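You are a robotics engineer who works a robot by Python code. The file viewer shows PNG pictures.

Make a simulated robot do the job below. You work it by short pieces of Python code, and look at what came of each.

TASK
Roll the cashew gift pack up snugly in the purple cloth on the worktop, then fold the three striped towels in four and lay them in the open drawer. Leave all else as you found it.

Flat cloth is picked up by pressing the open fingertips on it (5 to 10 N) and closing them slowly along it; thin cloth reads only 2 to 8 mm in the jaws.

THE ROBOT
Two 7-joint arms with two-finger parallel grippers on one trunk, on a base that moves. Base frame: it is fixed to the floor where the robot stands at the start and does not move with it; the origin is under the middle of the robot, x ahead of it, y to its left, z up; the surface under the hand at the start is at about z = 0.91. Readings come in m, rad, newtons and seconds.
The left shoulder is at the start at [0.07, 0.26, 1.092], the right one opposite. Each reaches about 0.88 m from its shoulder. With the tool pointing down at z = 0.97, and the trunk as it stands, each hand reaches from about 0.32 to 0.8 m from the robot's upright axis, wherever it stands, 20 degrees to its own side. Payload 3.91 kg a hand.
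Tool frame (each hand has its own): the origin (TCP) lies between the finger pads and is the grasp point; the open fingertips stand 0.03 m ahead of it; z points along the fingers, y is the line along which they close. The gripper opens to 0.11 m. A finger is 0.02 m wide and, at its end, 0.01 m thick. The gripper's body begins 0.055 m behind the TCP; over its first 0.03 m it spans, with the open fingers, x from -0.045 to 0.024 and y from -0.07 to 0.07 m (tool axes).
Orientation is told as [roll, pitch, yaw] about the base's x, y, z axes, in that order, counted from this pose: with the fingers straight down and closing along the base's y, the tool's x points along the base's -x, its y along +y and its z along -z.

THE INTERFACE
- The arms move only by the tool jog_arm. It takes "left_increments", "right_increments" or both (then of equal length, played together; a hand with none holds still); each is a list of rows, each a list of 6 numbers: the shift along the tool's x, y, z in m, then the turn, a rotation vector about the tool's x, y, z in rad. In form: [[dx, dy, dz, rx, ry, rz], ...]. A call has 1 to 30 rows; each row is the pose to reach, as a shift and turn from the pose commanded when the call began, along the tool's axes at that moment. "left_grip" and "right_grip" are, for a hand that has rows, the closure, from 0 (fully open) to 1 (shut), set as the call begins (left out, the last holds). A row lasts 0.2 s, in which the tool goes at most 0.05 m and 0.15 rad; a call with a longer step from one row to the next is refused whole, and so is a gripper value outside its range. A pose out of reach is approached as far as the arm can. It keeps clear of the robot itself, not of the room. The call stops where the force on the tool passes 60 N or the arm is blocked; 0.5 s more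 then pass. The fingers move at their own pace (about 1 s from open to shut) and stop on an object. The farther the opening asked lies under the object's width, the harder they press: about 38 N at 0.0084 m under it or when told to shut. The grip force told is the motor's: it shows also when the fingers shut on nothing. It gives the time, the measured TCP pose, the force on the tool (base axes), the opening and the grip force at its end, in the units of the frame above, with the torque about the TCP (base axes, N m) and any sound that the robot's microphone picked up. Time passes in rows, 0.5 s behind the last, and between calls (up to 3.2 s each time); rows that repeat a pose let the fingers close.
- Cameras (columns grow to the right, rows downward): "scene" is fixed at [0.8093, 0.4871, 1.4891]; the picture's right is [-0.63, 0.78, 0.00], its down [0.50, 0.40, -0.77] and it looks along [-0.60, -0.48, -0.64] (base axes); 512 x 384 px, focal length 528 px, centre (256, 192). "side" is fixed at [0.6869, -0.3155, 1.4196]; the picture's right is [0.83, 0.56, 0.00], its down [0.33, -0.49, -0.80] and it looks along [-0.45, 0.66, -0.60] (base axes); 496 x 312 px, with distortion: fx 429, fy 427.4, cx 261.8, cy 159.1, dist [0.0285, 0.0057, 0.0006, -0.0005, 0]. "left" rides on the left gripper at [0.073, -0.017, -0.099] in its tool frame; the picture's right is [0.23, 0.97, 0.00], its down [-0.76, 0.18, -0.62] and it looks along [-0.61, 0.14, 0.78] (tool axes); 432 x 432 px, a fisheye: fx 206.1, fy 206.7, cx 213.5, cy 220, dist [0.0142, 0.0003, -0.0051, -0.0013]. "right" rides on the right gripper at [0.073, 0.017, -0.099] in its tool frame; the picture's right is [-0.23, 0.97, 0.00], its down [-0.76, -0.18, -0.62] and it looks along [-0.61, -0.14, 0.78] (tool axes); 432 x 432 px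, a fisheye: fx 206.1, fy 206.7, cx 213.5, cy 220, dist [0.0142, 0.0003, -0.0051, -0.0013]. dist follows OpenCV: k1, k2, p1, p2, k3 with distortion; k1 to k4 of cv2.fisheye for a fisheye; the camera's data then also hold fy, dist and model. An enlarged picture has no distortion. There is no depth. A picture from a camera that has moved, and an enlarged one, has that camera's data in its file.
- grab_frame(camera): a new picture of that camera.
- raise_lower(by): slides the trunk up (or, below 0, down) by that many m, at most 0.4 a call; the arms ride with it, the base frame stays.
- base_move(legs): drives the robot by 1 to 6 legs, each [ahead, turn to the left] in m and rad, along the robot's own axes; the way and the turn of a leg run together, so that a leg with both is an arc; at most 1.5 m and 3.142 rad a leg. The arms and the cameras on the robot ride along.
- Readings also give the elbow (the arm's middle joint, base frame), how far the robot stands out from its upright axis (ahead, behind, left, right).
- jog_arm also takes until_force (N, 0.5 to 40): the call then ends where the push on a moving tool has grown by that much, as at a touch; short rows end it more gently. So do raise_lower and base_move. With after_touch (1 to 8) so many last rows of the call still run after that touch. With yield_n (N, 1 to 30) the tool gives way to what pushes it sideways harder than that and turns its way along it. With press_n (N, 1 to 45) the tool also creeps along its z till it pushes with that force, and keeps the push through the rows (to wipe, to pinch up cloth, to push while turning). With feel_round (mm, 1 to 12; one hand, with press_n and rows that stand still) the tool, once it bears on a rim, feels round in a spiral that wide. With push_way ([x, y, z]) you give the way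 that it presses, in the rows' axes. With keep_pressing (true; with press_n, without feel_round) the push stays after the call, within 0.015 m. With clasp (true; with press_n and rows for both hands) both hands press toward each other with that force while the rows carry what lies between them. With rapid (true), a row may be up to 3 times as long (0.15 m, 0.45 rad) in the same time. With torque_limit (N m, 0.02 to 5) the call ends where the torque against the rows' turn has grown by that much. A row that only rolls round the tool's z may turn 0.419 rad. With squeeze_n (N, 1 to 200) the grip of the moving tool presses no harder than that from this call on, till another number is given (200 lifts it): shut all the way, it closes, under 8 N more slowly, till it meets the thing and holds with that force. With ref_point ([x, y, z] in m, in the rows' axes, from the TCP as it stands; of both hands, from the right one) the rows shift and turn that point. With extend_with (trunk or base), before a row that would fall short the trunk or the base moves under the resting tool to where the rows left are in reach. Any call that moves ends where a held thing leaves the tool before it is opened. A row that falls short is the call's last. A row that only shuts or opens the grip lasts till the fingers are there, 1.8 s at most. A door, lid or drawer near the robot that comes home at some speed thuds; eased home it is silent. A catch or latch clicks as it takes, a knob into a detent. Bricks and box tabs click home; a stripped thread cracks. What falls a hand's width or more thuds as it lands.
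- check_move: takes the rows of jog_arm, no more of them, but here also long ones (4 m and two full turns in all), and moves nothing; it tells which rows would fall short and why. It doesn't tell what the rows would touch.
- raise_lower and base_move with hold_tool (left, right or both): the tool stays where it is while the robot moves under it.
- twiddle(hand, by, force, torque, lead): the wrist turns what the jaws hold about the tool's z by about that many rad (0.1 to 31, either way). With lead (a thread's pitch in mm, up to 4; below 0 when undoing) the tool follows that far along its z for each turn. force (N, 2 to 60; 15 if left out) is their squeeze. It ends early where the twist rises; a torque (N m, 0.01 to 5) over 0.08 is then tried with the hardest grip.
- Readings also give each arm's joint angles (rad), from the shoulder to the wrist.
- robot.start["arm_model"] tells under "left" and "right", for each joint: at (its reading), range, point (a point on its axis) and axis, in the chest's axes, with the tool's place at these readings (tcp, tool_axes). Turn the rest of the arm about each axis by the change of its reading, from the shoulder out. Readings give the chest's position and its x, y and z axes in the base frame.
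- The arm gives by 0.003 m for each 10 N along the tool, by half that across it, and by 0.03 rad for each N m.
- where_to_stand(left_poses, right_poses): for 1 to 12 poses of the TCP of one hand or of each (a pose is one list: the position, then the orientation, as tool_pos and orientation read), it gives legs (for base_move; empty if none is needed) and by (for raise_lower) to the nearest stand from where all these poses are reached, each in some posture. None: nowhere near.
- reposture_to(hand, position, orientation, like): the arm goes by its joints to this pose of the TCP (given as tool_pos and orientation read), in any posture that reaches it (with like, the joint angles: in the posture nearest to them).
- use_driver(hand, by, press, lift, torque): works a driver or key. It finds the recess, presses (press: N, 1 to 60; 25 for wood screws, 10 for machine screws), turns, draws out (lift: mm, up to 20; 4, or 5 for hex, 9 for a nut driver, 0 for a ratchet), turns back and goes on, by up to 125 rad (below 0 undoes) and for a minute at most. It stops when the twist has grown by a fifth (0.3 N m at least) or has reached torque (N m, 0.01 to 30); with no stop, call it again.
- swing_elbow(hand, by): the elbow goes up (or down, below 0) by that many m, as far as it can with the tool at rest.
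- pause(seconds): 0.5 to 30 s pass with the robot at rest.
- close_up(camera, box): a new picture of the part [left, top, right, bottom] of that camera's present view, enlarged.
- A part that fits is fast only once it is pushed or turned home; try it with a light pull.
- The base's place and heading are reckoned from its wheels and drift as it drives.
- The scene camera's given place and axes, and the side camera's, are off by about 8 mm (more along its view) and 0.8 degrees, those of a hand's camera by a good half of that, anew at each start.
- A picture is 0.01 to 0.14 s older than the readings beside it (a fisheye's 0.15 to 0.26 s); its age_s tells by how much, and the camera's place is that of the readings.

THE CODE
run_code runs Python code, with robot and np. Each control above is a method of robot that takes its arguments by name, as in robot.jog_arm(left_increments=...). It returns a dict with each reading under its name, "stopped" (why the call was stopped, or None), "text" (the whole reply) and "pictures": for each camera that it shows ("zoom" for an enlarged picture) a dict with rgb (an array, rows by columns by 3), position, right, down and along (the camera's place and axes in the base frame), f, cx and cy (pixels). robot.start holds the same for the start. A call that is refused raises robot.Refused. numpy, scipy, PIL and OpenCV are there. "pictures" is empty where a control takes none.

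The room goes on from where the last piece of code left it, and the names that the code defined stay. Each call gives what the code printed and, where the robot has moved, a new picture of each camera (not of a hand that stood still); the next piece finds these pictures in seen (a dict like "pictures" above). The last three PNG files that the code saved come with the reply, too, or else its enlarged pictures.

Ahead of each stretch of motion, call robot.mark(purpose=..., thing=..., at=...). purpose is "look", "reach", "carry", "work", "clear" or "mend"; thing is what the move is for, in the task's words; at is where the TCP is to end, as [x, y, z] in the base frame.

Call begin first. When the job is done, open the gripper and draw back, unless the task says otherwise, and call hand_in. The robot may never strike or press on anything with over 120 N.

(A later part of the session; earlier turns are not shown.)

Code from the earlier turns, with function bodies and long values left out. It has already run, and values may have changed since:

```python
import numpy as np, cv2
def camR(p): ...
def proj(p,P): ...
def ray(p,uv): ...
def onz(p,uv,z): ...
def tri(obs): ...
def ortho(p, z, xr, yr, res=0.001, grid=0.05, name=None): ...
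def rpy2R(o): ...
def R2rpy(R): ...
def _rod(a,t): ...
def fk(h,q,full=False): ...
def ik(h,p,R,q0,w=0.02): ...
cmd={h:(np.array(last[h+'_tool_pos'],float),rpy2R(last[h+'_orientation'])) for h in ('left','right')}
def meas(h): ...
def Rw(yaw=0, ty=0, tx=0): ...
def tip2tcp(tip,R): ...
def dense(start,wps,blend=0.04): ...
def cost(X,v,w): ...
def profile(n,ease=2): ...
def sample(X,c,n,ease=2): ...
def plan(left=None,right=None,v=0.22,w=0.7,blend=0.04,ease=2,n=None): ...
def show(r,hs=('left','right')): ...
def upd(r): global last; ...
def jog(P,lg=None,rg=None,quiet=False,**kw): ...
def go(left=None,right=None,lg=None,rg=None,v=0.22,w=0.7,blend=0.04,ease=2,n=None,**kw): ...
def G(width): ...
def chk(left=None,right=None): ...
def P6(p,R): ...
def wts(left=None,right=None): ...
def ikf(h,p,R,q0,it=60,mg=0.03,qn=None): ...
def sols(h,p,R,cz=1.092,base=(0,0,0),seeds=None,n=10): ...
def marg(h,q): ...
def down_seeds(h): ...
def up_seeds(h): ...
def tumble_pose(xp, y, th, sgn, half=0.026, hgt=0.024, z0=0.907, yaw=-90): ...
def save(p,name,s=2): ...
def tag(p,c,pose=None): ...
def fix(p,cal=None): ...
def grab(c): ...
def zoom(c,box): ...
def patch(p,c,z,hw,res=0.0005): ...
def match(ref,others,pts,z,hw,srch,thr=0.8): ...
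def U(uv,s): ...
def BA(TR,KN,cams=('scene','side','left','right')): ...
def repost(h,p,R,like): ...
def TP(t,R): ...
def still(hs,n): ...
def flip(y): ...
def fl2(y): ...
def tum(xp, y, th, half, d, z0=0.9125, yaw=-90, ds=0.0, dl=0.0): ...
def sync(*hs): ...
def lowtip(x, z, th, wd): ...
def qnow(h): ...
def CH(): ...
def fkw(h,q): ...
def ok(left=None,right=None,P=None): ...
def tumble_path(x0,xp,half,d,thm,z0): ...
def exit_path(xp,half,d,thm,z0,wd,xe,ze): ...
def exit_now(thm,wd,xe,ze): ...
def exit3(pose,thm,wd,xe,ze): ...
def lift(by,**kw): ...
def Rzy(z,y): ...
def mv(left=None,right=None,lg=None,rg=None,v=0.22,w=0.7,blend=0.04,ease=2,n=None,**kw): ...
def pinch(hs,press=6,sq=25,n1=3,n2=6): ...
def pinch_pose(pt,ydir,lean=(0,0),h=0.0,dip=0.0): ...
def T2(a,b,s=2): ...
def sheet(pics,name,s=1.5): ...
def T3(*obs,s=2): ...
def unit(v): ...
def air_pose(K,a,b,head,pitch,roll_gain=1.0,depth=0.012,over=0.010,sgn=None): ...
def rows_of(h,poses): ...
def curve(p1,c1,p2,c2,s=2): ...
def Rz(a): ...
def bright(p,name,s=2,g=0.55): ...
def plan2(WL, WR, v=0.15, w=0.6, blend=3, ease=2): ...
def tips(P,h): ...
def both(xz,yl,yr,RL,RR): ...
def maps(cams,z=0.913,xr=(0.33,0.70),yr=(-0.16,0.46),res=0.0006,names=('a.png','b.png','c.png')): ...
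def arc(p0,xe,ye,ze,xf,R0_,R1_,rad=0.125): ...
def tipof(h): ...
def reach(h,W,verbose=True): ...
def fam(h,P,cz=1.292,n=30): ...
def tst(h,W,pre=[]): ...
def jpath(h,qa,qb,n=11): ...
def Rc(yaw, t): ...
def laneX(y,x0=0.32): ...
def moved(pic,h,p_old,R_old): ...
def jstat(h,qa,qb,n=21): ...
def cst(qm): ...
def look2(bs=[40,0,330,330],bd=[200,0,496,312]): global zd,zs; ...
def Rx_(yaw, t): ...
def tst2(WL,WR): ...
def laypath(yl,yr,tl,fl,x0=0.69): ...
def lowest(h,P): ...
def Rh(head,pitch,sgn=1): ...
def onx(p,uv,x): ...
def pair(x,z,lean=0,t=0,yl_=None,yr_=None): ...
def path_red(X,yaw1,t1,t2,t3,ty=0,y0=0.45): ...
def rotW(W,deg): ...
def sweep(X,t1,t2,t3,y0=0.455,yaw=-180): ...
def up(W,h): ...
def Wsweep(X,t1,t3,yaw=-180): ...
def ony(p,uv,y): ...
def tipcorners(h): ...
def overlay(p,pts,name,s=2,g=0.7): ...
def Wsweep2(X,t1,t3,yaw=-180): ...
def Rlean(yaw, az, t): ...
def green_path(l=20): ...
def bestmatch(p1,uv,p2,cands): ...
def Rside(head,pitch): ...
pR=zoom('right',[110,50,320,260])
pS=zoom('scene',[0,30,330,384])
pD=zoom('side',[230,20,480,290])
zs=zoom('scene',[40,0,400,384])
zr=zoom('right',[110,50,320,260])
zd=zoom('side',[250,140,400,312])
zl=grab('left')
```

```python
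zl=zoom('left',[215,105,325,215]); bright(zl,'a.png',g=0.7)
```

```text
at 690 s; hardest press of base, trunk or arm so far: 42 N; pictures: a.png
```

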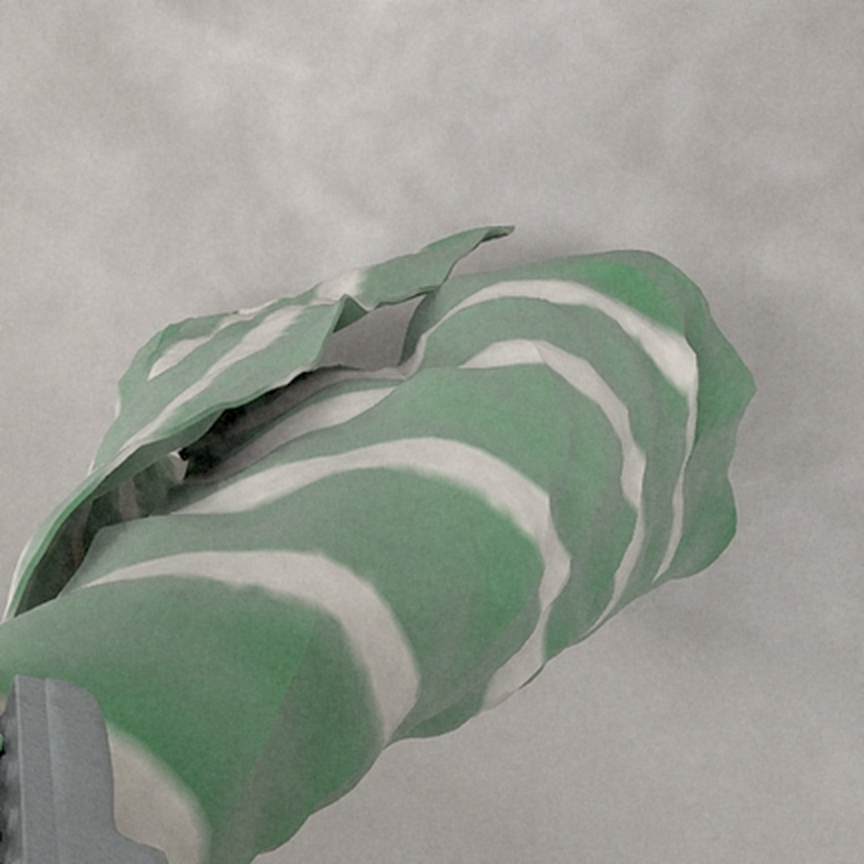

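```python
K=T3((zr,(529,418)),(zl,(513,229)))
A=T3((zr,(162,356)),(zl,(120,385)))
B=T3((zr,(343,402)),(zl,(250,312)))
C_=T3((zr,(455,412)),(zl,(345,272)))
print(np.degrees(np.arctan2(*(K-B)[[1,0]])))
print(proj(zd,K)*2)
for a in (20,40,60,80,100):
    for tip,az,t in (((0.55,0.04,1.445),-90,24),((0.52,0.04,1.445),-90,24)):
        print(a,tip,tst('left',[TP(tip,Rw(8+a,0,-24))]))
print(robot.start['arm_model']['left'] if False else [j['range'] for j in robot.start['arm_model']['left']['joints']] if isinstance(robot.start['arm_model']['left'],dict) and 'joints' in robot.start['arm_model']['left'] else robot.start['arm_model']['left'].keys())
```

```text
[0.4938 0.0957 1.058 ] [0.0041 0.0041]
[ 0.6098 -0.0146  1.0037] [0.0073 0.0073]
[0.5544 0.027  1.0359] [0.0074 0.0074]
[0.5211 0.0554 1.0507] [0.0123 0.0123]
131.45916766164086
[454.3009 152.1864]
20 (0.55, 0.04, 1.445) OK
20 (0.52, 0.04, 1.445) OK
40 (0.55, 0.04, 1.445) row 1 (row 1: joint 3, 5, 7 at its end (1 is at the shoulder); short by 0.004 m and 0.07 rad
40 (0.52, 0.04, 1.445) row 1 (row 1: joint 5, 7 at its end (1 is at the shoulder); short by 0.017 m and 0.279 rad
60 (0.55, 0.04, 1.445) row 1 (row 1: joint 3, 5, 7 at its end (1 is at the shoulder); short by 0.016 m and 0.401 rad
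60 (0.52, 0.04, 1.445) row 1 (row 1: joint 5, 7 at its end (1 is at the shoulder); short by 0.025 m and 0.593 rad
80 (0.55, 0.04, 1.445) row 1 (row 1: joint 3, 5, 7 at its end (1 is at the shoulder); short by 0.022 m and 0.768 rad
80 (0.52, 0.04, 1.445) row 1 (row 1: joint 5, 7 at its end (1 is at the shoulder); short by 0.029 m and 0.908 rad
100 (0.55, 0.04, 1.445) row 1 (row 1: joint 5, 7 at its end (1 is at the shoulder); short by 0.027 m and 1.152 rad
100 (0.52, 0.04, 1.445) row 1 (row 1: joint 5, 7 at its end (1 is at the shoulder); short by 0.032 m and 1.274 rad
dict_keys(['at', 'range', 'point', 'axis', 'slides', 'tcp', 'tool_axes'])
at 690 s; hardest press of base, trunk or arm so far: 42 N; pictures: scene, side
```

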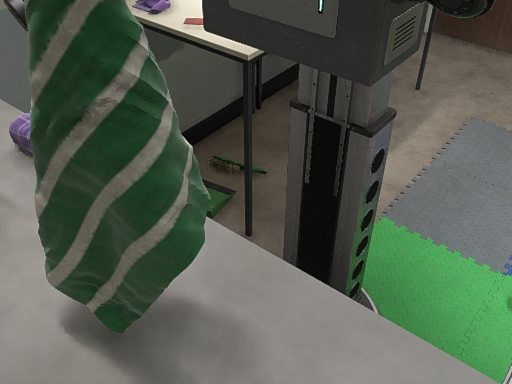

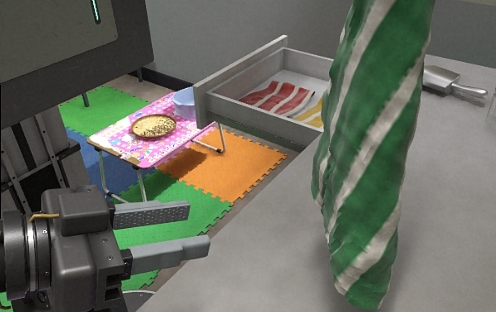

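```python
print(robot.start['arm_model']['left']['range'])
for tip in ((0.55,0.04,1.445),(0.58,0.04,1.445),(0.58,0.08,1.445)):
  for az in (-120,-90,-60,-30,0,30):
    for t in (24,35):
        best=None
        for yaw in (30,40,50,60,70,80):
            if tst('left',[TP(tip,Rlean(yaw,az,t))])=='OK': best=yaw
            else: break
        print(tip,az,t,best)
for tip in ((0.50,0.02,1.075),(0.53,0.02,1.075),(0.53,0.06,1.075)):
    print(tip,[(hd,tst('right',[TP(tip,Rh(hd,15,-1))])[:60]) for hd in (40,30,20,10,0)])
```

```text
[[-1.15192, 2.96706], [-0.40143, 2.56563], [-2.56563, 2.56563], [0.03491, 2.51327], [-1.46608, 1.46608], [-2.00713, 2.00713], [-3.00197, 3.00197]]
(0.55, 0.04, 1.445) -120 24 None
(0.55, 0.04, 1.445) -120 35 None
(0.55, 0.04, 1.445) -90 24 40
(0.55, 0.04, 1.445) -90 35 None
(0.55, 0.04, 1.445) -60 24 None
(0.55, 0.04, 1.445) -60 35 None
(0.55, 0.04, 1.445) -30 24 None
(0.55, 0.04, 1.445) -30 35 None
(0.55, 0.04, 1.445) 0 24 None
(0.55, 0.04, 1.445) 0 35 None
(0.55, 0.04, 1.445) 30 24 None
(0.55, 0.04, 1.445) 30 35 None
(0.58, 0.04, 1.445) -120 24 None
(0.58, 0.04, 1.445) -120 35 None
(0.58, 0.04, 1.445) -90 24 None
(0.58, 0.04, 1.445) -90 35 40
(0.58, 0.04, 1.445) -60 24 30
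(0.58, 0.04, 1.445) -60 35 None
(0.58, 0.04, 1.445) -30 24 None
(0.58, 0.04, 1.445) -30 35 None
(0.58, 0.04, 1.445) 0 24 30
(0.58, 0.04, 1.445) 0 35 None
(0.58, 0.04, 1.445) 30 24 None
(0.58, 0.04, 1.445) 30 35 None
(0.58, 0.08, 1.445) -120 24 None
(0.58, 0.08, 1.445) -120 35 None
(0.58, 0.08, 1.445) -90 24 30
(0.58, 0.08, 1.445) -90 35 50
(0.58, 0.08, 1.445) -60 24 30
(0.58, 0.08, 1.445) -60 35 None
(0.58, 0.08, 1.445) -30 24 None
(0.58, 0.08, 1.445) -30 35 None
(0.58, 0.08, 1.445) 0 24 30
(0.58, 0.08, 1.445) 0 35 None
(0.58, 0.08, 1.445) 30 24 None
(0.58, 0.08, 1.445) 30 35 None
(0.5, 0.02, 1.075) [(40, 'OK'), (30, 'OK'), (20, "row 1 (row 1: the arm would meet the robot's body; short by "), (10, "row 1 (row 1: the arm would meet the robot's body; short by "), (0, "row 1 (row 1: the arm would meet the robot's body; short by ")]
(0.53, 0.02, 1.075) [(40, 'OK'), (30, 'OK'), (20, 'OK'), (10, "row 1 (row 1: the arm would meet the robot's body; short by "), (0, "row 1 (row 1: the arm would meet the robot's body; short by ")]
(0.53, 0.06, 1.075) [(40, 'OK'), (30, 'OK'), (20, 'OK'), (10, "row 1 (row 1: the arm would meet the robot's body; short by "), (0, "row 1 (row 1: the arm would meet the robot's body; short by ")]
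at 690 s; hardest press of base, trunk or arm so far: 42 N; pictures: scene, side
```

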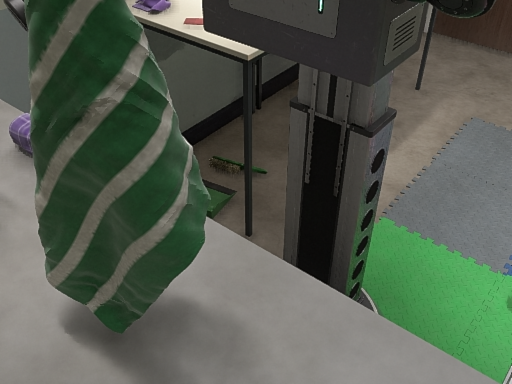

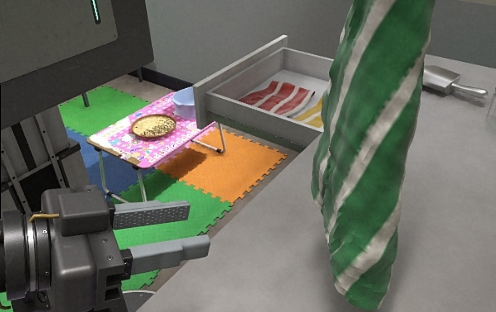

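```python
WL=[TP((0.59,0.08,1.445),Rlean(48,-90,34))]; WR=[TP((0.47,-0.02,1.095),Rh(38,15,-1))]
P=plan2(WL,WR,v=0.08,w=0.4)
if ok(P=P):
    robot.mark(purpose='reach',thing='green striped towel (second corner)',at=list(map(float,WR[-1][0])))
    r=jog(P,rg=G(0.05)); print('lean' in r['text'])
    zr=zoom('right',[110,50,320,260]); zl=grab('left'); zd=zoom('side',[200,60,450,312])
    bright(zr,'a.png',g=0.7); bright(zl,'b.png',g=0.7); bright(zd,'c.png',g=0.7)
```

```text
left hand would fall short: row 11 (row 11: joint 3, 5, 7 at its end (1 is at the shoulder); short by 0.003 m and 0.035 rad; another posture of the arm reaches the last pose; with extend_with the robot looks for a place from which the rows are in reach)
at 690 s; hardest press of base, trunk or arm so far: 42 N; pictures: scene, side
```

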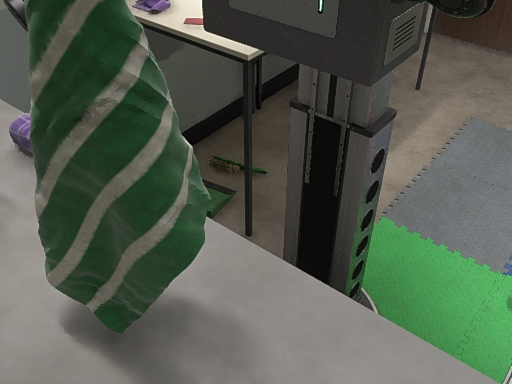

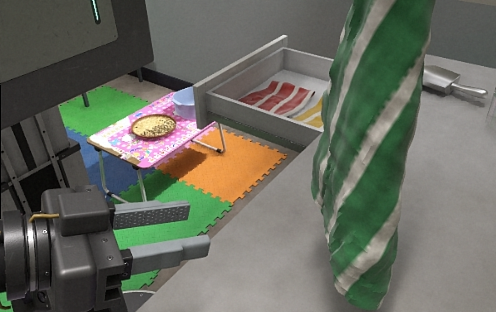

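```python
for tip in ((0.59,0.08,1.445),(0.57,0.08,1.445),(0.59,0.05,1.445),(0.57,0.05,1.445),(0.60,0.11,1.445)):
  for az,t in ((-90,34),(-75,34),(-90,40),(-105,34),(-90,28)):
    res=[]
    for yaw in (38,43,48,53):
        P=plan2([TP(tip,Rlean(yaw,az,t))],WR,v=0.08,w=0.4)
        res.append(tst('left',P['left'])=='OK')
    print(tip,az,t,res)
```

```text
(0.59, 0.08, 1.445) -90 34 [True, True, False, False]
(0.59, 0.08, 1.445) -75 34 [False, False, False, False]
(0.59, 0.08, 1.445) -90 40 [True, True, False, False]
(0.59, 0.08, 1.445) -105 34 [False, False, False, False]
(0.59, 0.08, 1.445) -90 28 [False, False, False, False]
(0.57, 0.08, 1.445) -90 34 [True, False, False, False]
(0.57, 0.08, 1.445) -75 34 [False, False, False, False]
(0.57, 0.08, 1.445) -90 40 [False, False, False, False]
(0.57, 0.08, 1.445) -105 34 [False, False, False, False]
(0.57, 0.08, 1.445) -90 28 [True, True, True, False]
(0.59, 0.05, 1.445) -90 34 [True, True, False, False]
(0.59, 0.05, 1.445) -75 34 [False, False, False, False]
(0.59, 0.05, 1.445) -90 40 [True, True, False, False]
(0.59, 0.05, 1.445) -105 34 [False, False, False, False]
(0.59, 0.05, 1.445) -90 28 [False, False, False, False]
(0.57, 0.05, 1.445) -90 34 [True, False, False, False]
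(0.57, 0.05, 1.445) -75 34 [False, False, False, False]
(0.57, 0.05, 1.445) -90 40 [False, False, False, False]
(0.57, 0.05, 1.445) -105 34 [False, False, False, False]
(0.57, 0.05, 1.445) -90 28 [True, True, False, False]
(0.6, 0.11, 1.445) -90 34 [True, True, False, False]
(0.6, 0.11, 1.445) -75 34 [True, False, False, False]
(0.6, 0.11, 1.445) -90 40 [True, True, True, False]
(0.6, 0.11, 1.445) -105 34 [False, False, False, False]
(0.6, 0.11, 1.445) -90 28 [False, False, False, False]
at 690 s; hardest press of base, trunk or arm so far: 42 N; pictures: scene, side
```

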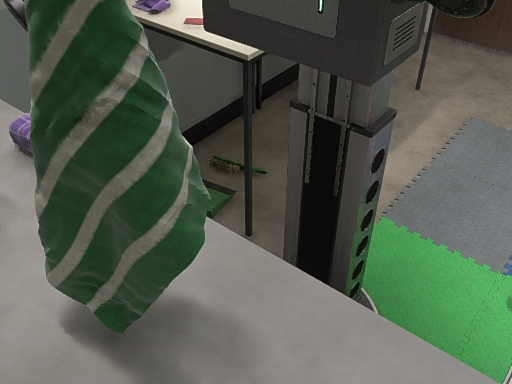

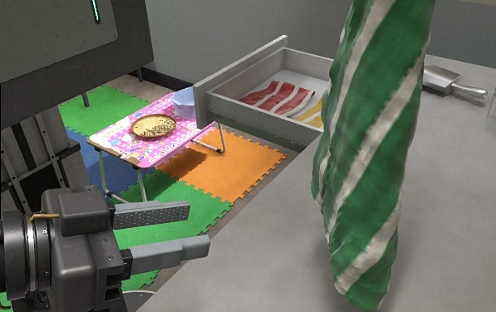

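```python
WL=[TP((0.59,0.08,1.445),Rlean(42,-90,34))]
P=plan2(WL,WR,v=0.08,w=0.4)
print(tst('left',P['left']+[TP((0.56,0.12,1.44),Rw(0,0,-24)),TP((0.52,0.2,1.40),Rw(-45,0,-20)),TP((0.46,0.32,1.28),Rw(-90,0,-10))]))
if ok(P=P):
    robot.mark(purpose='reach',thing='green striped towel (second corner)',at=list(map(float,WR[-1][0])))
    r=jog(P,rg=G(0.05)); print('lean' in r['text'])
    zr=zoom('right',[110,50,320,260]); zl=grab('left'); zd=zoom('side',[200,60,450,312])
    bright(zr,'a.png',g=0.7); bright(zl,'b.png',g=0.7); bright(zd,'c.png',g=0.7)
```

```text
OK
left [0.5903 0.098  1.4702] [-26.7  21.8  36.8] F [0.8, -0.5, 0.3] w 0.0019 g 38.0 q [2.412, -0.049, -2.484, 0.609, -1.356, 1.7, 3.021]
right [ 0.4459 -0.0375  1.1026] [  0.5 -74.8  37.5] F [0.3, 0.1, 0.6] w 0.05 g 0.0 q [0.597, 0.52, -1.227, 2.484, 0.443, -1.152, 0.443]
t 692.1 stopped None
False
at 692 s; hardest press of base, trunk or arm so far: 42 N; pictures: scene, right, left, side, a.png, b.png, c.png
```

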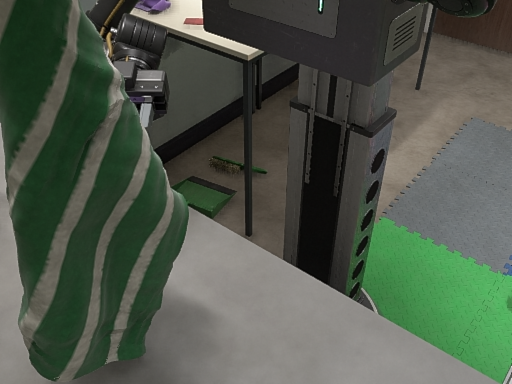

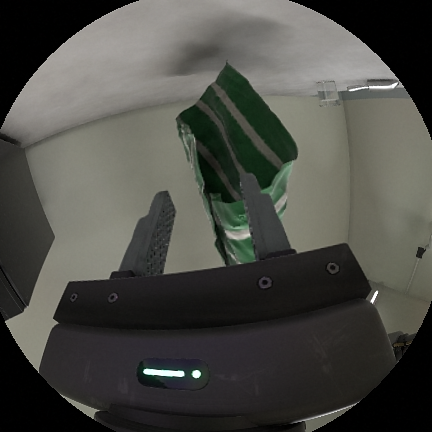

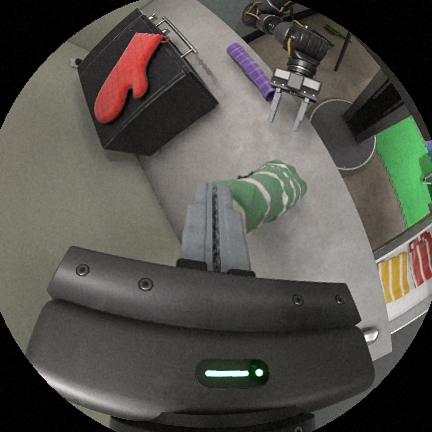

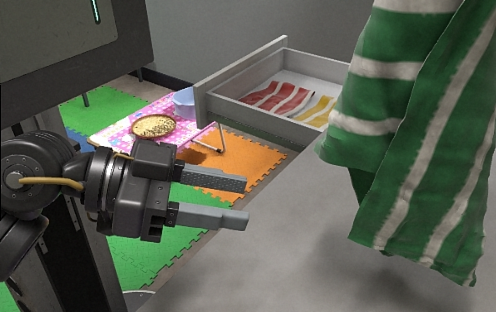

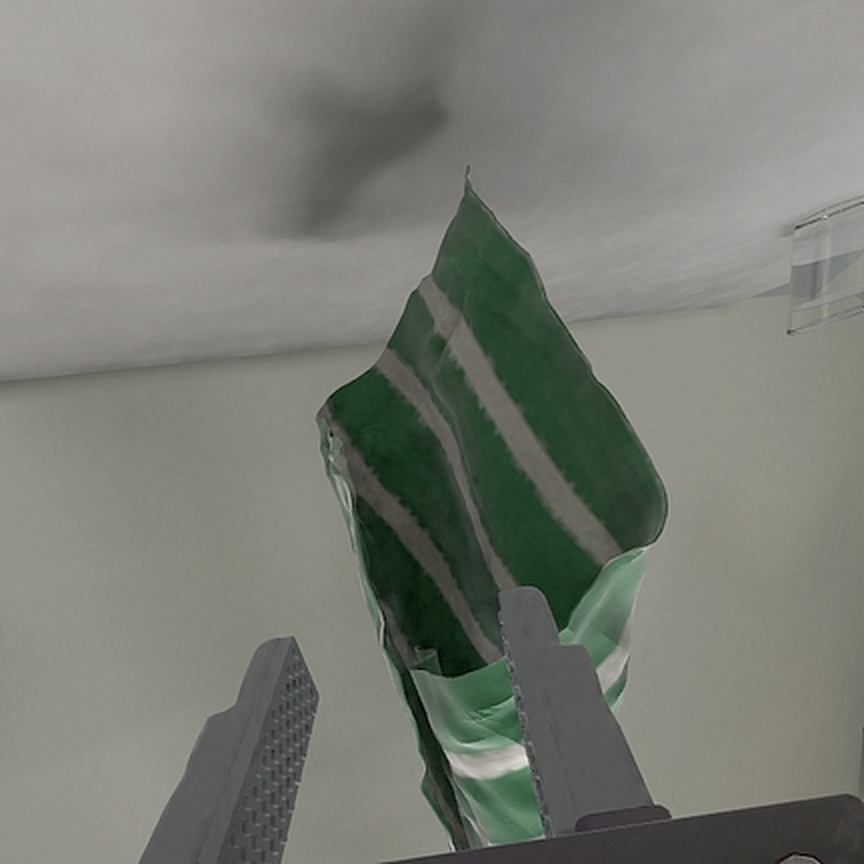

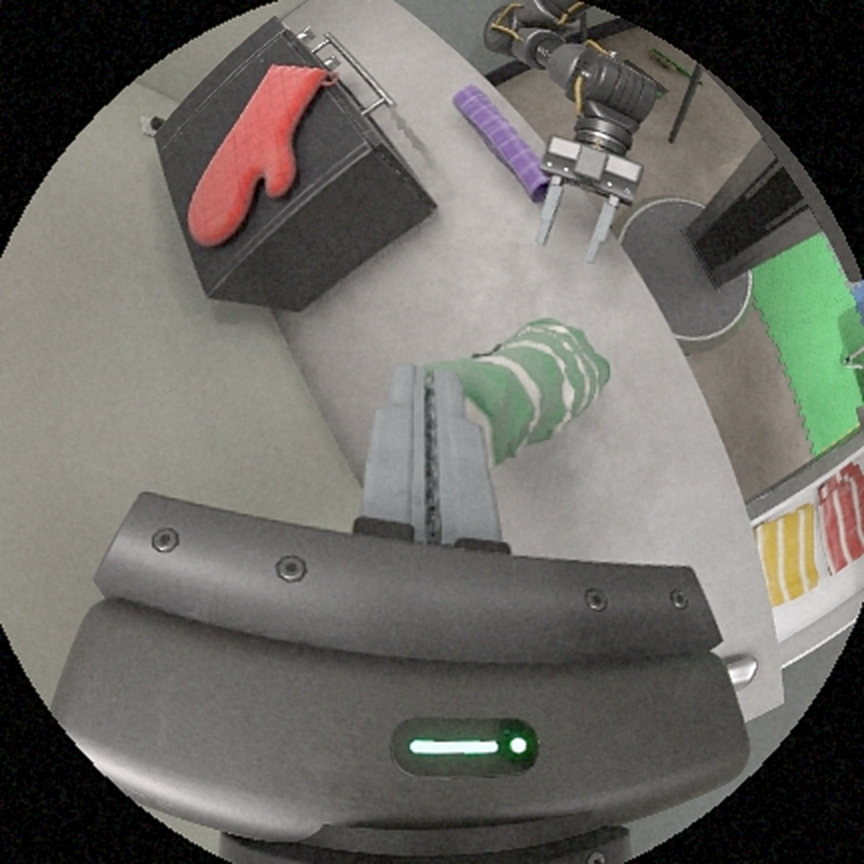

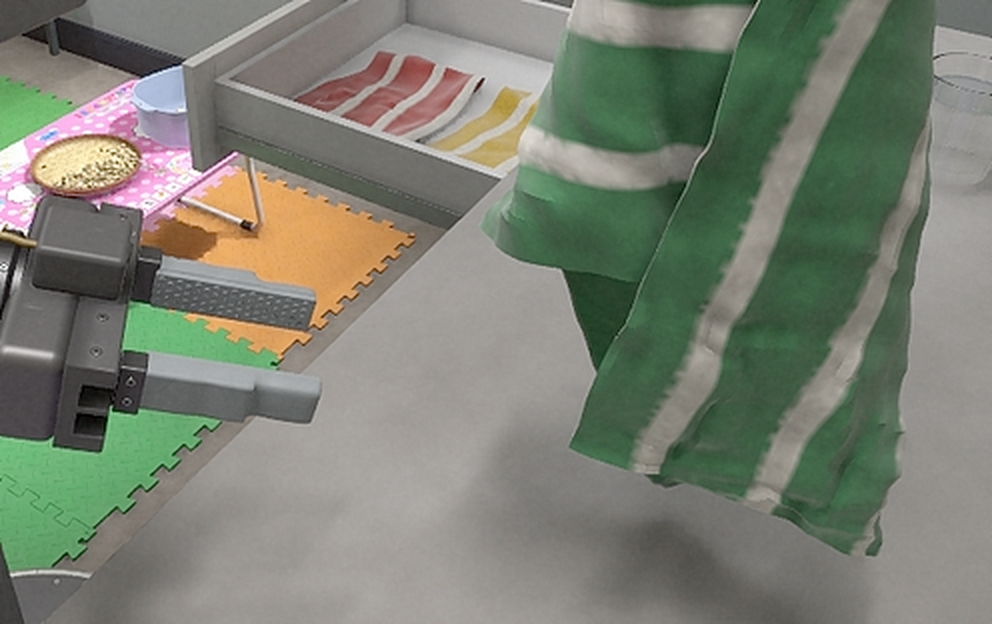

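```python
zr=zoom('right',[150,90,270,210]); zd=zoom('side',[200,60,450,312]); zl=zoom('left',[215,125,325,235])
bright(zr,'a.png',g=0.55); bright(zd,'b.png',g=0.7); bright(zl,'c.png',g=0.7)
```

```text
at 694 s; hardest press of base, trunk or arm so far: 42 N; pictures: a.png, b.png, c.png
```

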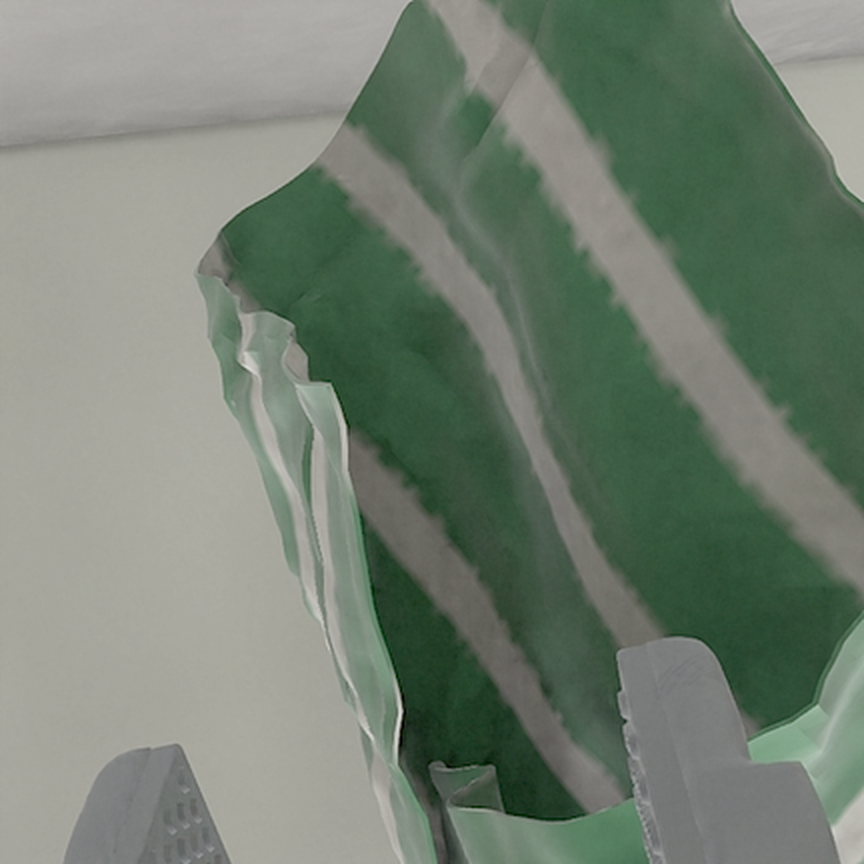

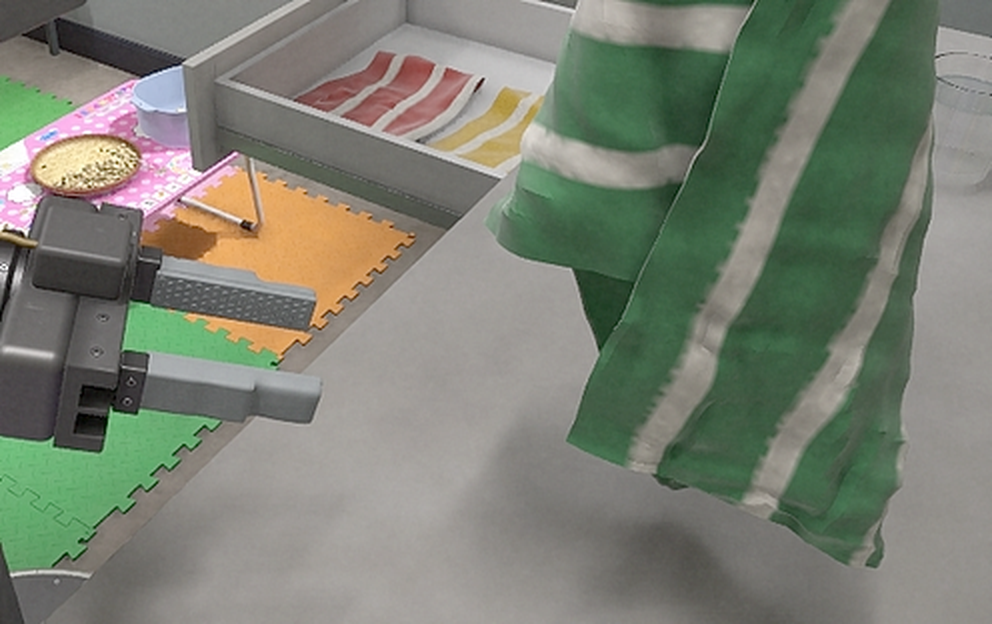

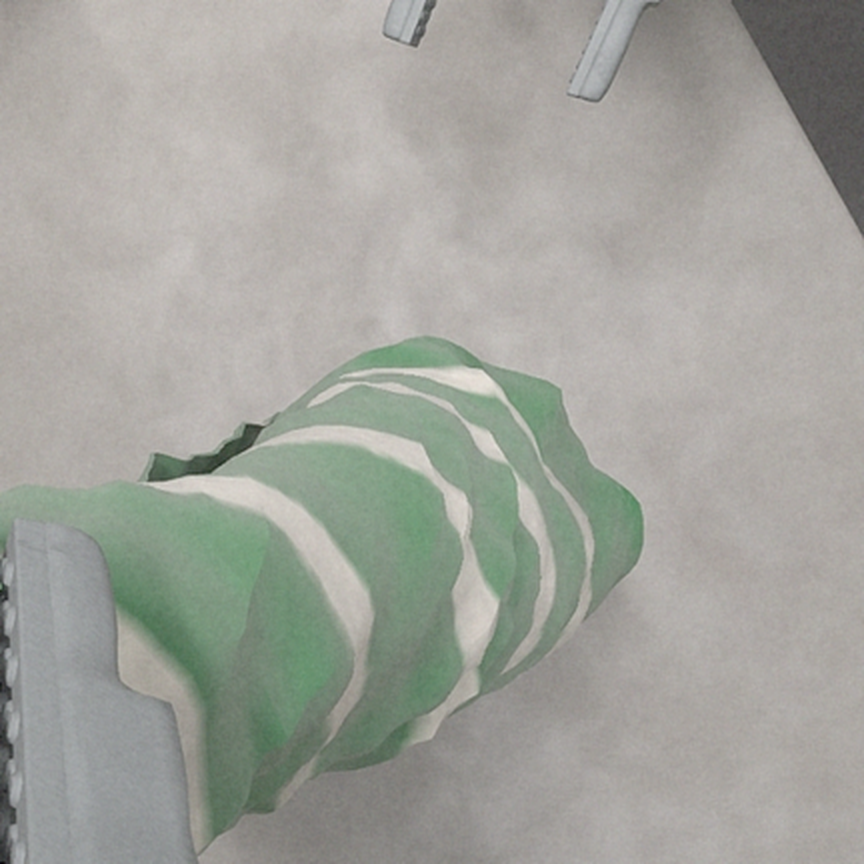

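```python
K=T3((zr,(331,382)),(zd,(567,440)))
S1=T3((zr,(292,345)),(zd,(640,467)))
S2=T3((zr,(247,312)),(zd,(760,507)))
S3=T3((zr,(205,270)),(zd,(862,566)))
E1=T3((zr,(349,470)),(zd,(588,385)))
print(np.degrees(np.arctan2(*(S2-K)[[1,0]])), np.degrees(np.arctan2(*(S1-K)[[1,0]])))
# side-cam offset check with right finger tips
p,R=meas('right'); 
for s in (-1,1): print(proj(zd,p+0.03*R[:,2]+s*0.03*R[:,1])*2, proj(zr,p+0.03*R[:,2]+s*0.025*R[:,1])*2)
```

```text
[0.5711 0.0413 1.0473] [0.0004 0.0004]
[0.6043 0.0536 1.0375] [0.0003 0.0003]
[0.6579 0.0735 1.0245] [0.0013 0.0013]
[0.7063 0.0871 1.0055] [0.0007 0.0007]
[0.575  0.0486 1.0691] [0.0071 0.0071]
20.333473335632295 20.39603076111082
[316.9178 398.361 ] [206.9368 813.3308]
[312.3538 308.7747] [617.6439 727.4649]
at 694 s; hardest press of base, trunk or arm so far: 42 N; pictures: none, as the robot has not moved
```

```python
Rg=Rh(25,15,-1); tip=K+0.025*Rg[:,2]-0.015*Rg[:,0]; print(tip)
W=[TP(tip-0.06*Rg[:,2],Rh(28,15,-1)),TP(tip,Rg)]
robot.mark(purpose='reach',thing='green striped towel (second corner)',at=list(map(float,W[-1][0])))
r=mv(right=W,rg=G(0.04),v=0.10,w=0.4,blend=0.02); print('lean' in r['text'])
zr=zoom('right',[150,110,290,250]); zd=zoom('side',[280,150,430,290]); bright(zr,'a.png',g=0.55); bright(zd,'b.png',g=0.7)
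```

```text
[0.5965 0.0531 1.0553]
right [0.5699 0.041  1.0626] [  0.4 -74.8  25. ] F [0.3, -0.2, 0.7] w 0.0396 g 0.0 q [0.504, 0.087, -1.009, 1.95, 0.576, -0.998, 0.108]
t 696.0 stopped None
False
at 696 s; hardest press of base, trunk or arm so far: 42 N; pictures: scene, right, side, a.png, b.png
```

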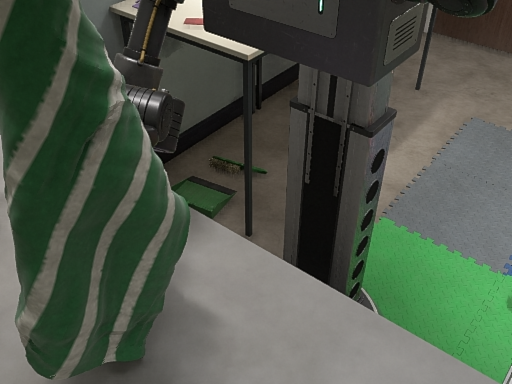

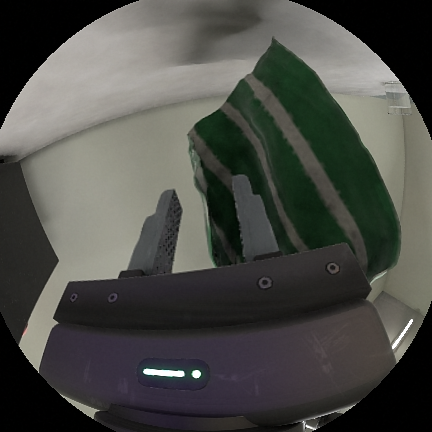

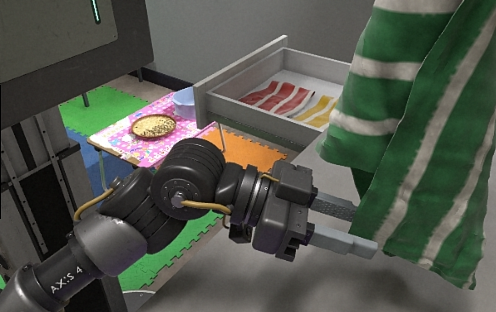

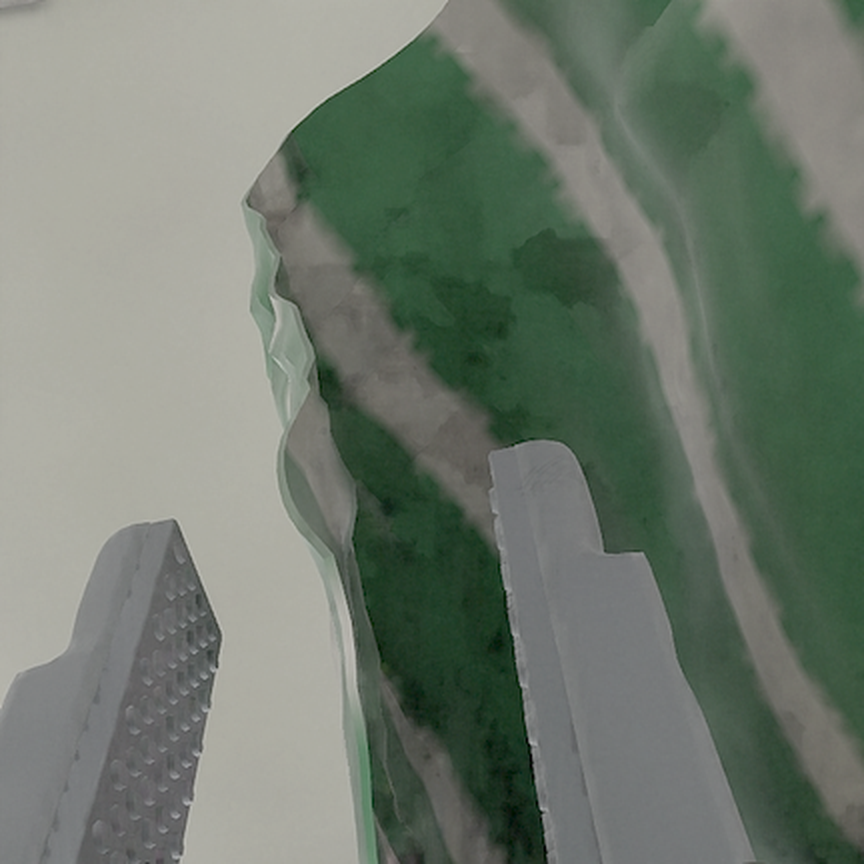

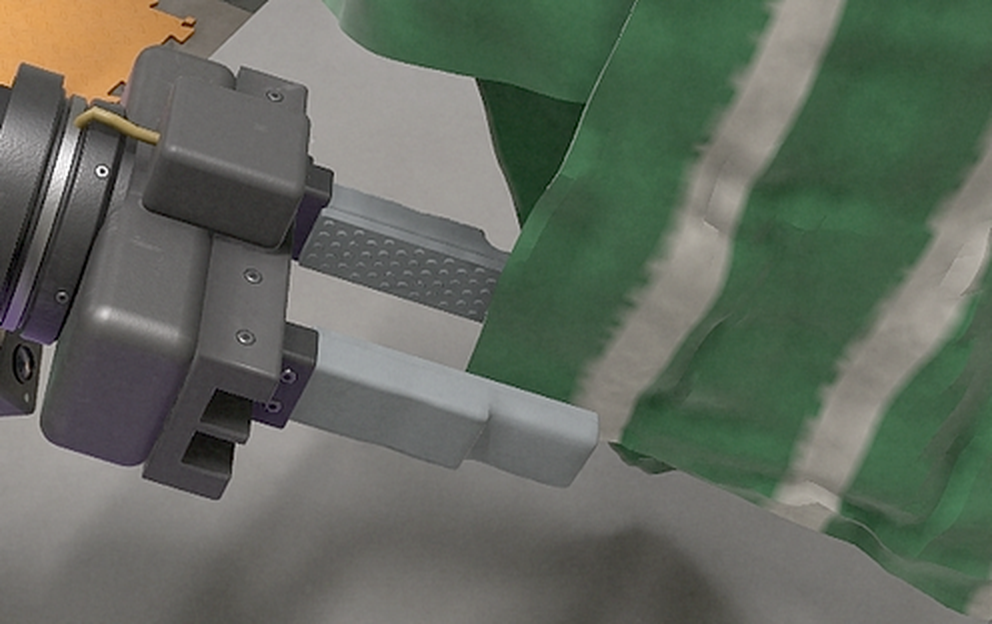

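```python
robot.mark(purpose='reach',thing='green striped towel (second corner)',at=list(map(float,cmd['right'][0])))
r=jog(still(['right'],4),rg=1.0,squeeze_n=30)
zd=zoom('side',[280,150,430,290]); bright(zd,'b.png',g=0.7)
print(np.linalg.norm(tipof('left')-tipof('right')))
```

```text
right [0.57   0.0414 1.0627] [  0.2 -74.8  24.6] F [0.5, 0.1, 0.8] w 0.0019 g 37.7 q [0.504, 0.08, -1.016, 1.946, 0.602, -1.0, 0.089]
t 698.3 stopped None
0.3906372578505513
at 698 s; hardest press of base, trunk or arm so far: 42 N; pictures: scene, right, side, b.png
```

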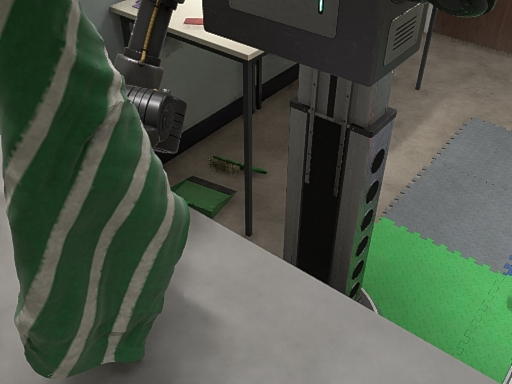

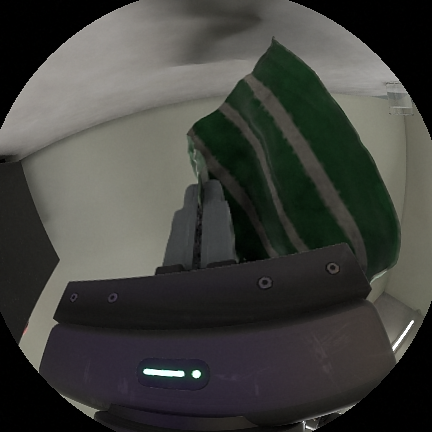

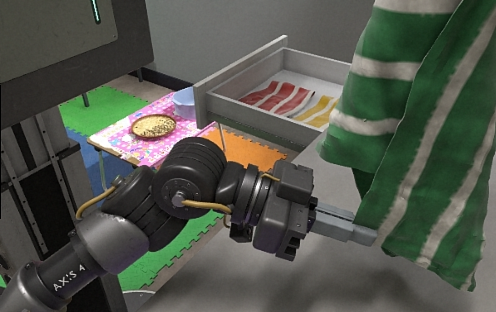

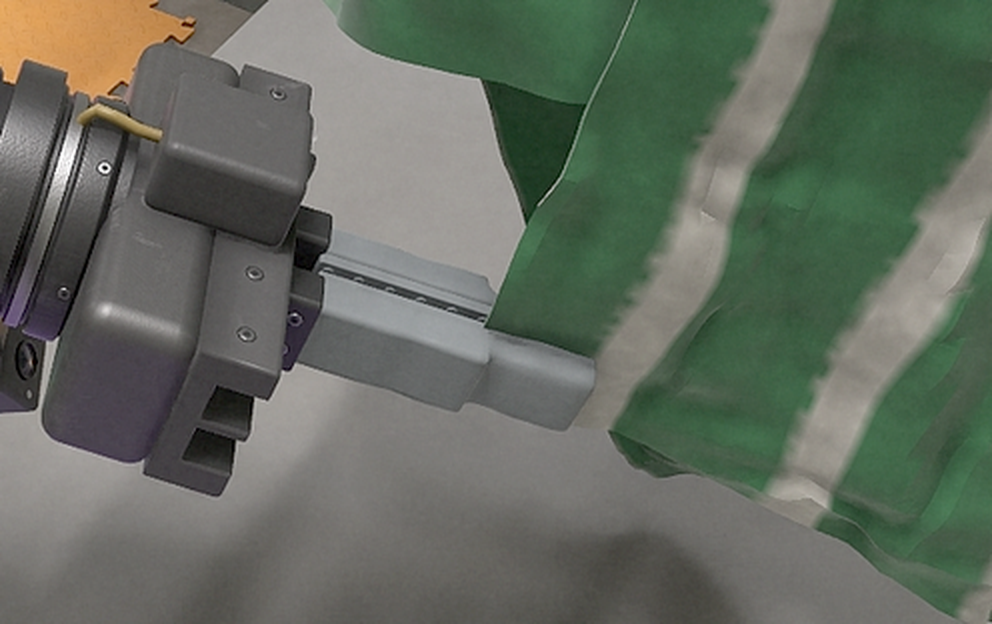

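```python
WL=[TP((0.56,0.14,1.44),Rw(0,0,-24)),TP((0.51,0.24,1.39),Rw(-45,0,-20)),TP((0.46,0.32,1.28),Rw(-90,0,-10))]
WR=[TP((0.55,0.02,1.11),Rh(45,30,-1)),TP((0.50,-0.035,1.19),Rh(70,55,-1)),TP((0.46,-0.068,1.28),Rw(-270,0,10))]
P=plan2(WL,WR,v=0.14,w=0.6,blend=3)
print([round(np.linalg.norm((a[0]+0.03*a[1][:,2])-(b[0]+0.03*b[1][:,2])),3) for a,b in zip(P['left'],P['right'])])
if ok(P=P):
    robot.mark(purpose='work',thing='green striped towel (spread by two corners)',at=list(map(float,WL[-1][0])))
    r=jog(P); print('lean' in r['text'])
    look2([0,0,400,384],[100,0,496,312])
```

```text
[np.float64(0.388), np.float64(0.383), np.float64(0.375), np.float64(0.368), np.float64(0.362), np.float64(0.357), np.float64(0.352), np.float64(0.346), np.float64(0.338), np.float64(0.333), np.float64(0.33), np.float64(0.33), np.float64(0.333), np.float64(0.337), np.float64(0.338), np.float64(0.338), np.float64(0.342), np.float64(0.349), np.float64(0.359), np.float64(0.372), np.float64(0.383), np.float64(0.388)]
left [0.4601 0.3261 1.3092] [  0.  -10.2 -89.8] F [0.5, -0.6, 0.2] w 0.0019 g 37.8 q [2.67, 0.686, -2.356, 1.836, -1.216, 0.86, 1.023]
right [ 0.4595 -0.073   1.3098] [ 0.  -9.9 90. ] F [-0.2, 0.2, -0.3] w 0.0019 g 38.0 q [2.311, 0.304, -1.696, 1.763, -1.319, 0.721, 1.58]
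t 703.5 stopped None
False
at 704 s; hardest press of base, trunk or arm so far: 42 N; pictures: scene, right, left, side, a.png, b.png
```

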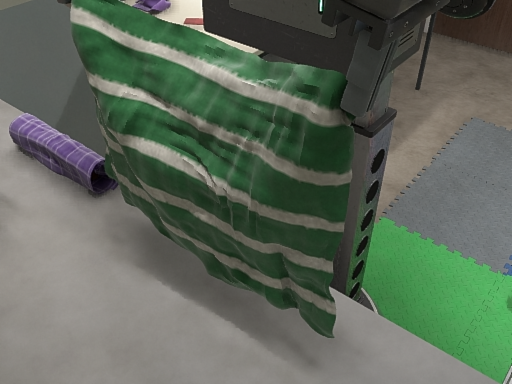

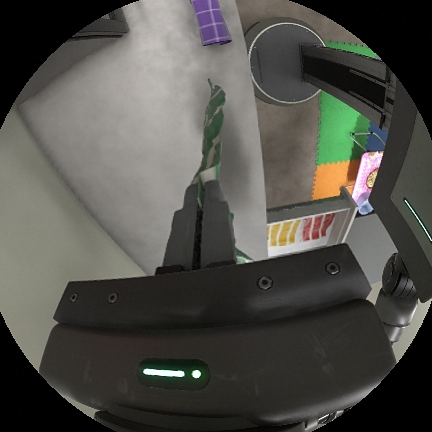

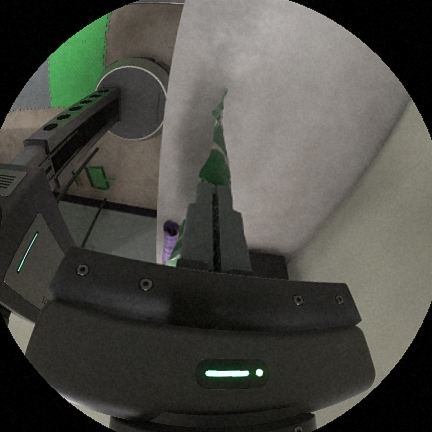

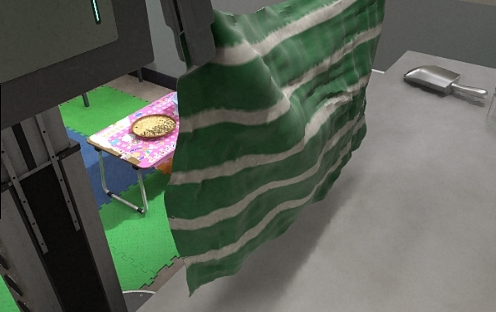

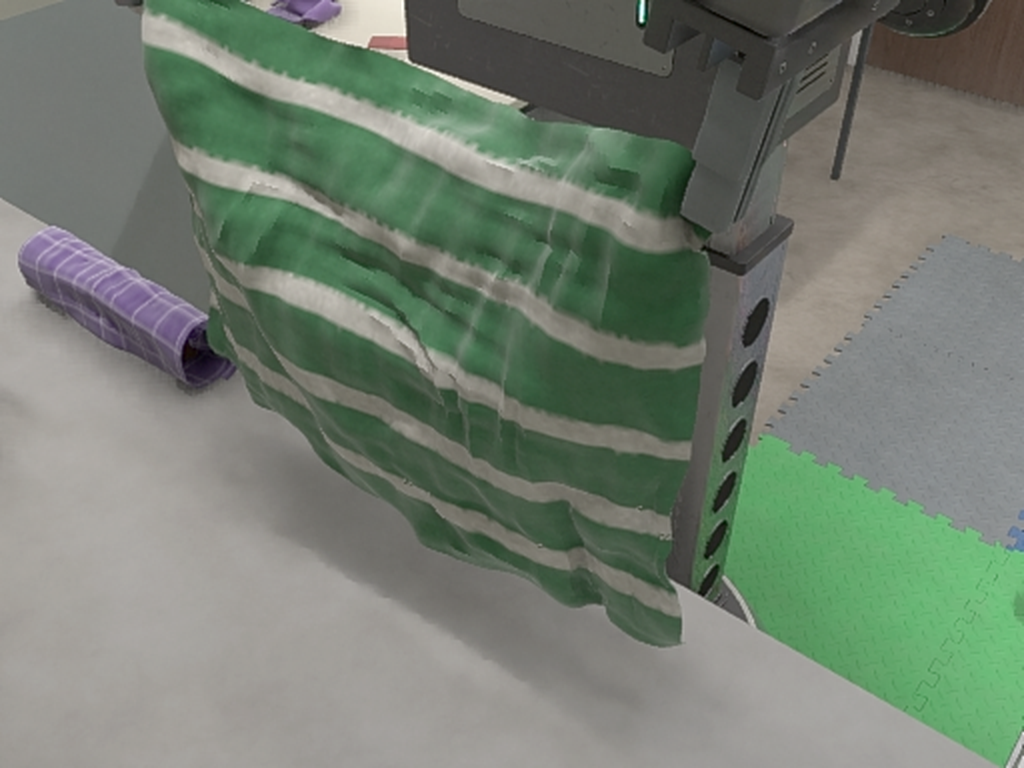

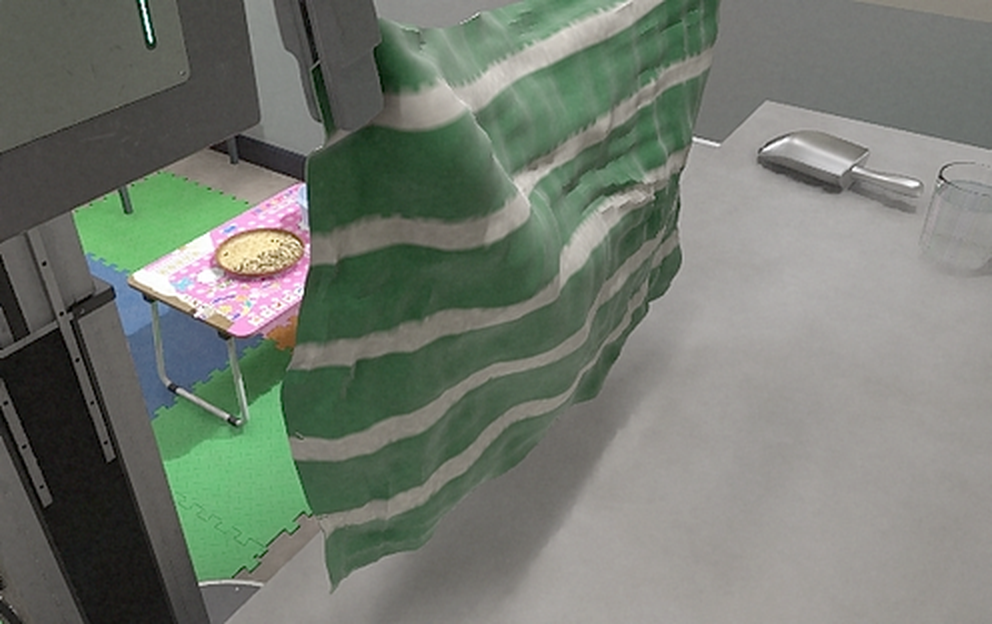

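```python
CL=T3((zs,(683,643)),(zd,(647,312)))
print('on x=0.46: right hem corner',onx(zd,U((331,592),2),0.46),'left hem',onx(zs,U((683,643),2),0.46))
for uv in [(693,152),(600,128),(530,116),(420,78),(300,30),(228,0)]: print(onx(zs,U(uv,2),0.46))
z1=zoom('scene',[260,20,400,160]); bright(z1,'a.png',g=0.55)
z2=zoom('left',[160,110,280,230]); bright(z2,'b.png',g=0.5)
z3=zoom('right',[150,110,270,230]); bright(z3,'c.png',g=0.5)
```

```text
[0.4405 0.3244 0.9557] [0.013 0.013]
on x=0.46: right hem corner [ 0.46   -0.1136  1.0237] left hem [0.46   0.339  1.0061]
[0.46   0.3072 1.3033]
[0.46   0.2619 1.2998]
[0.46   0.2243 1.294 ]
[0.46   0.1579 1.2936]
[0.46   0.0752 1.2966]
[0.46   0.0195 1.2994]
at 706 s; hardest press of base, trunk or arm so far: 42 N; pictures: a.png, b.png, c.png
```

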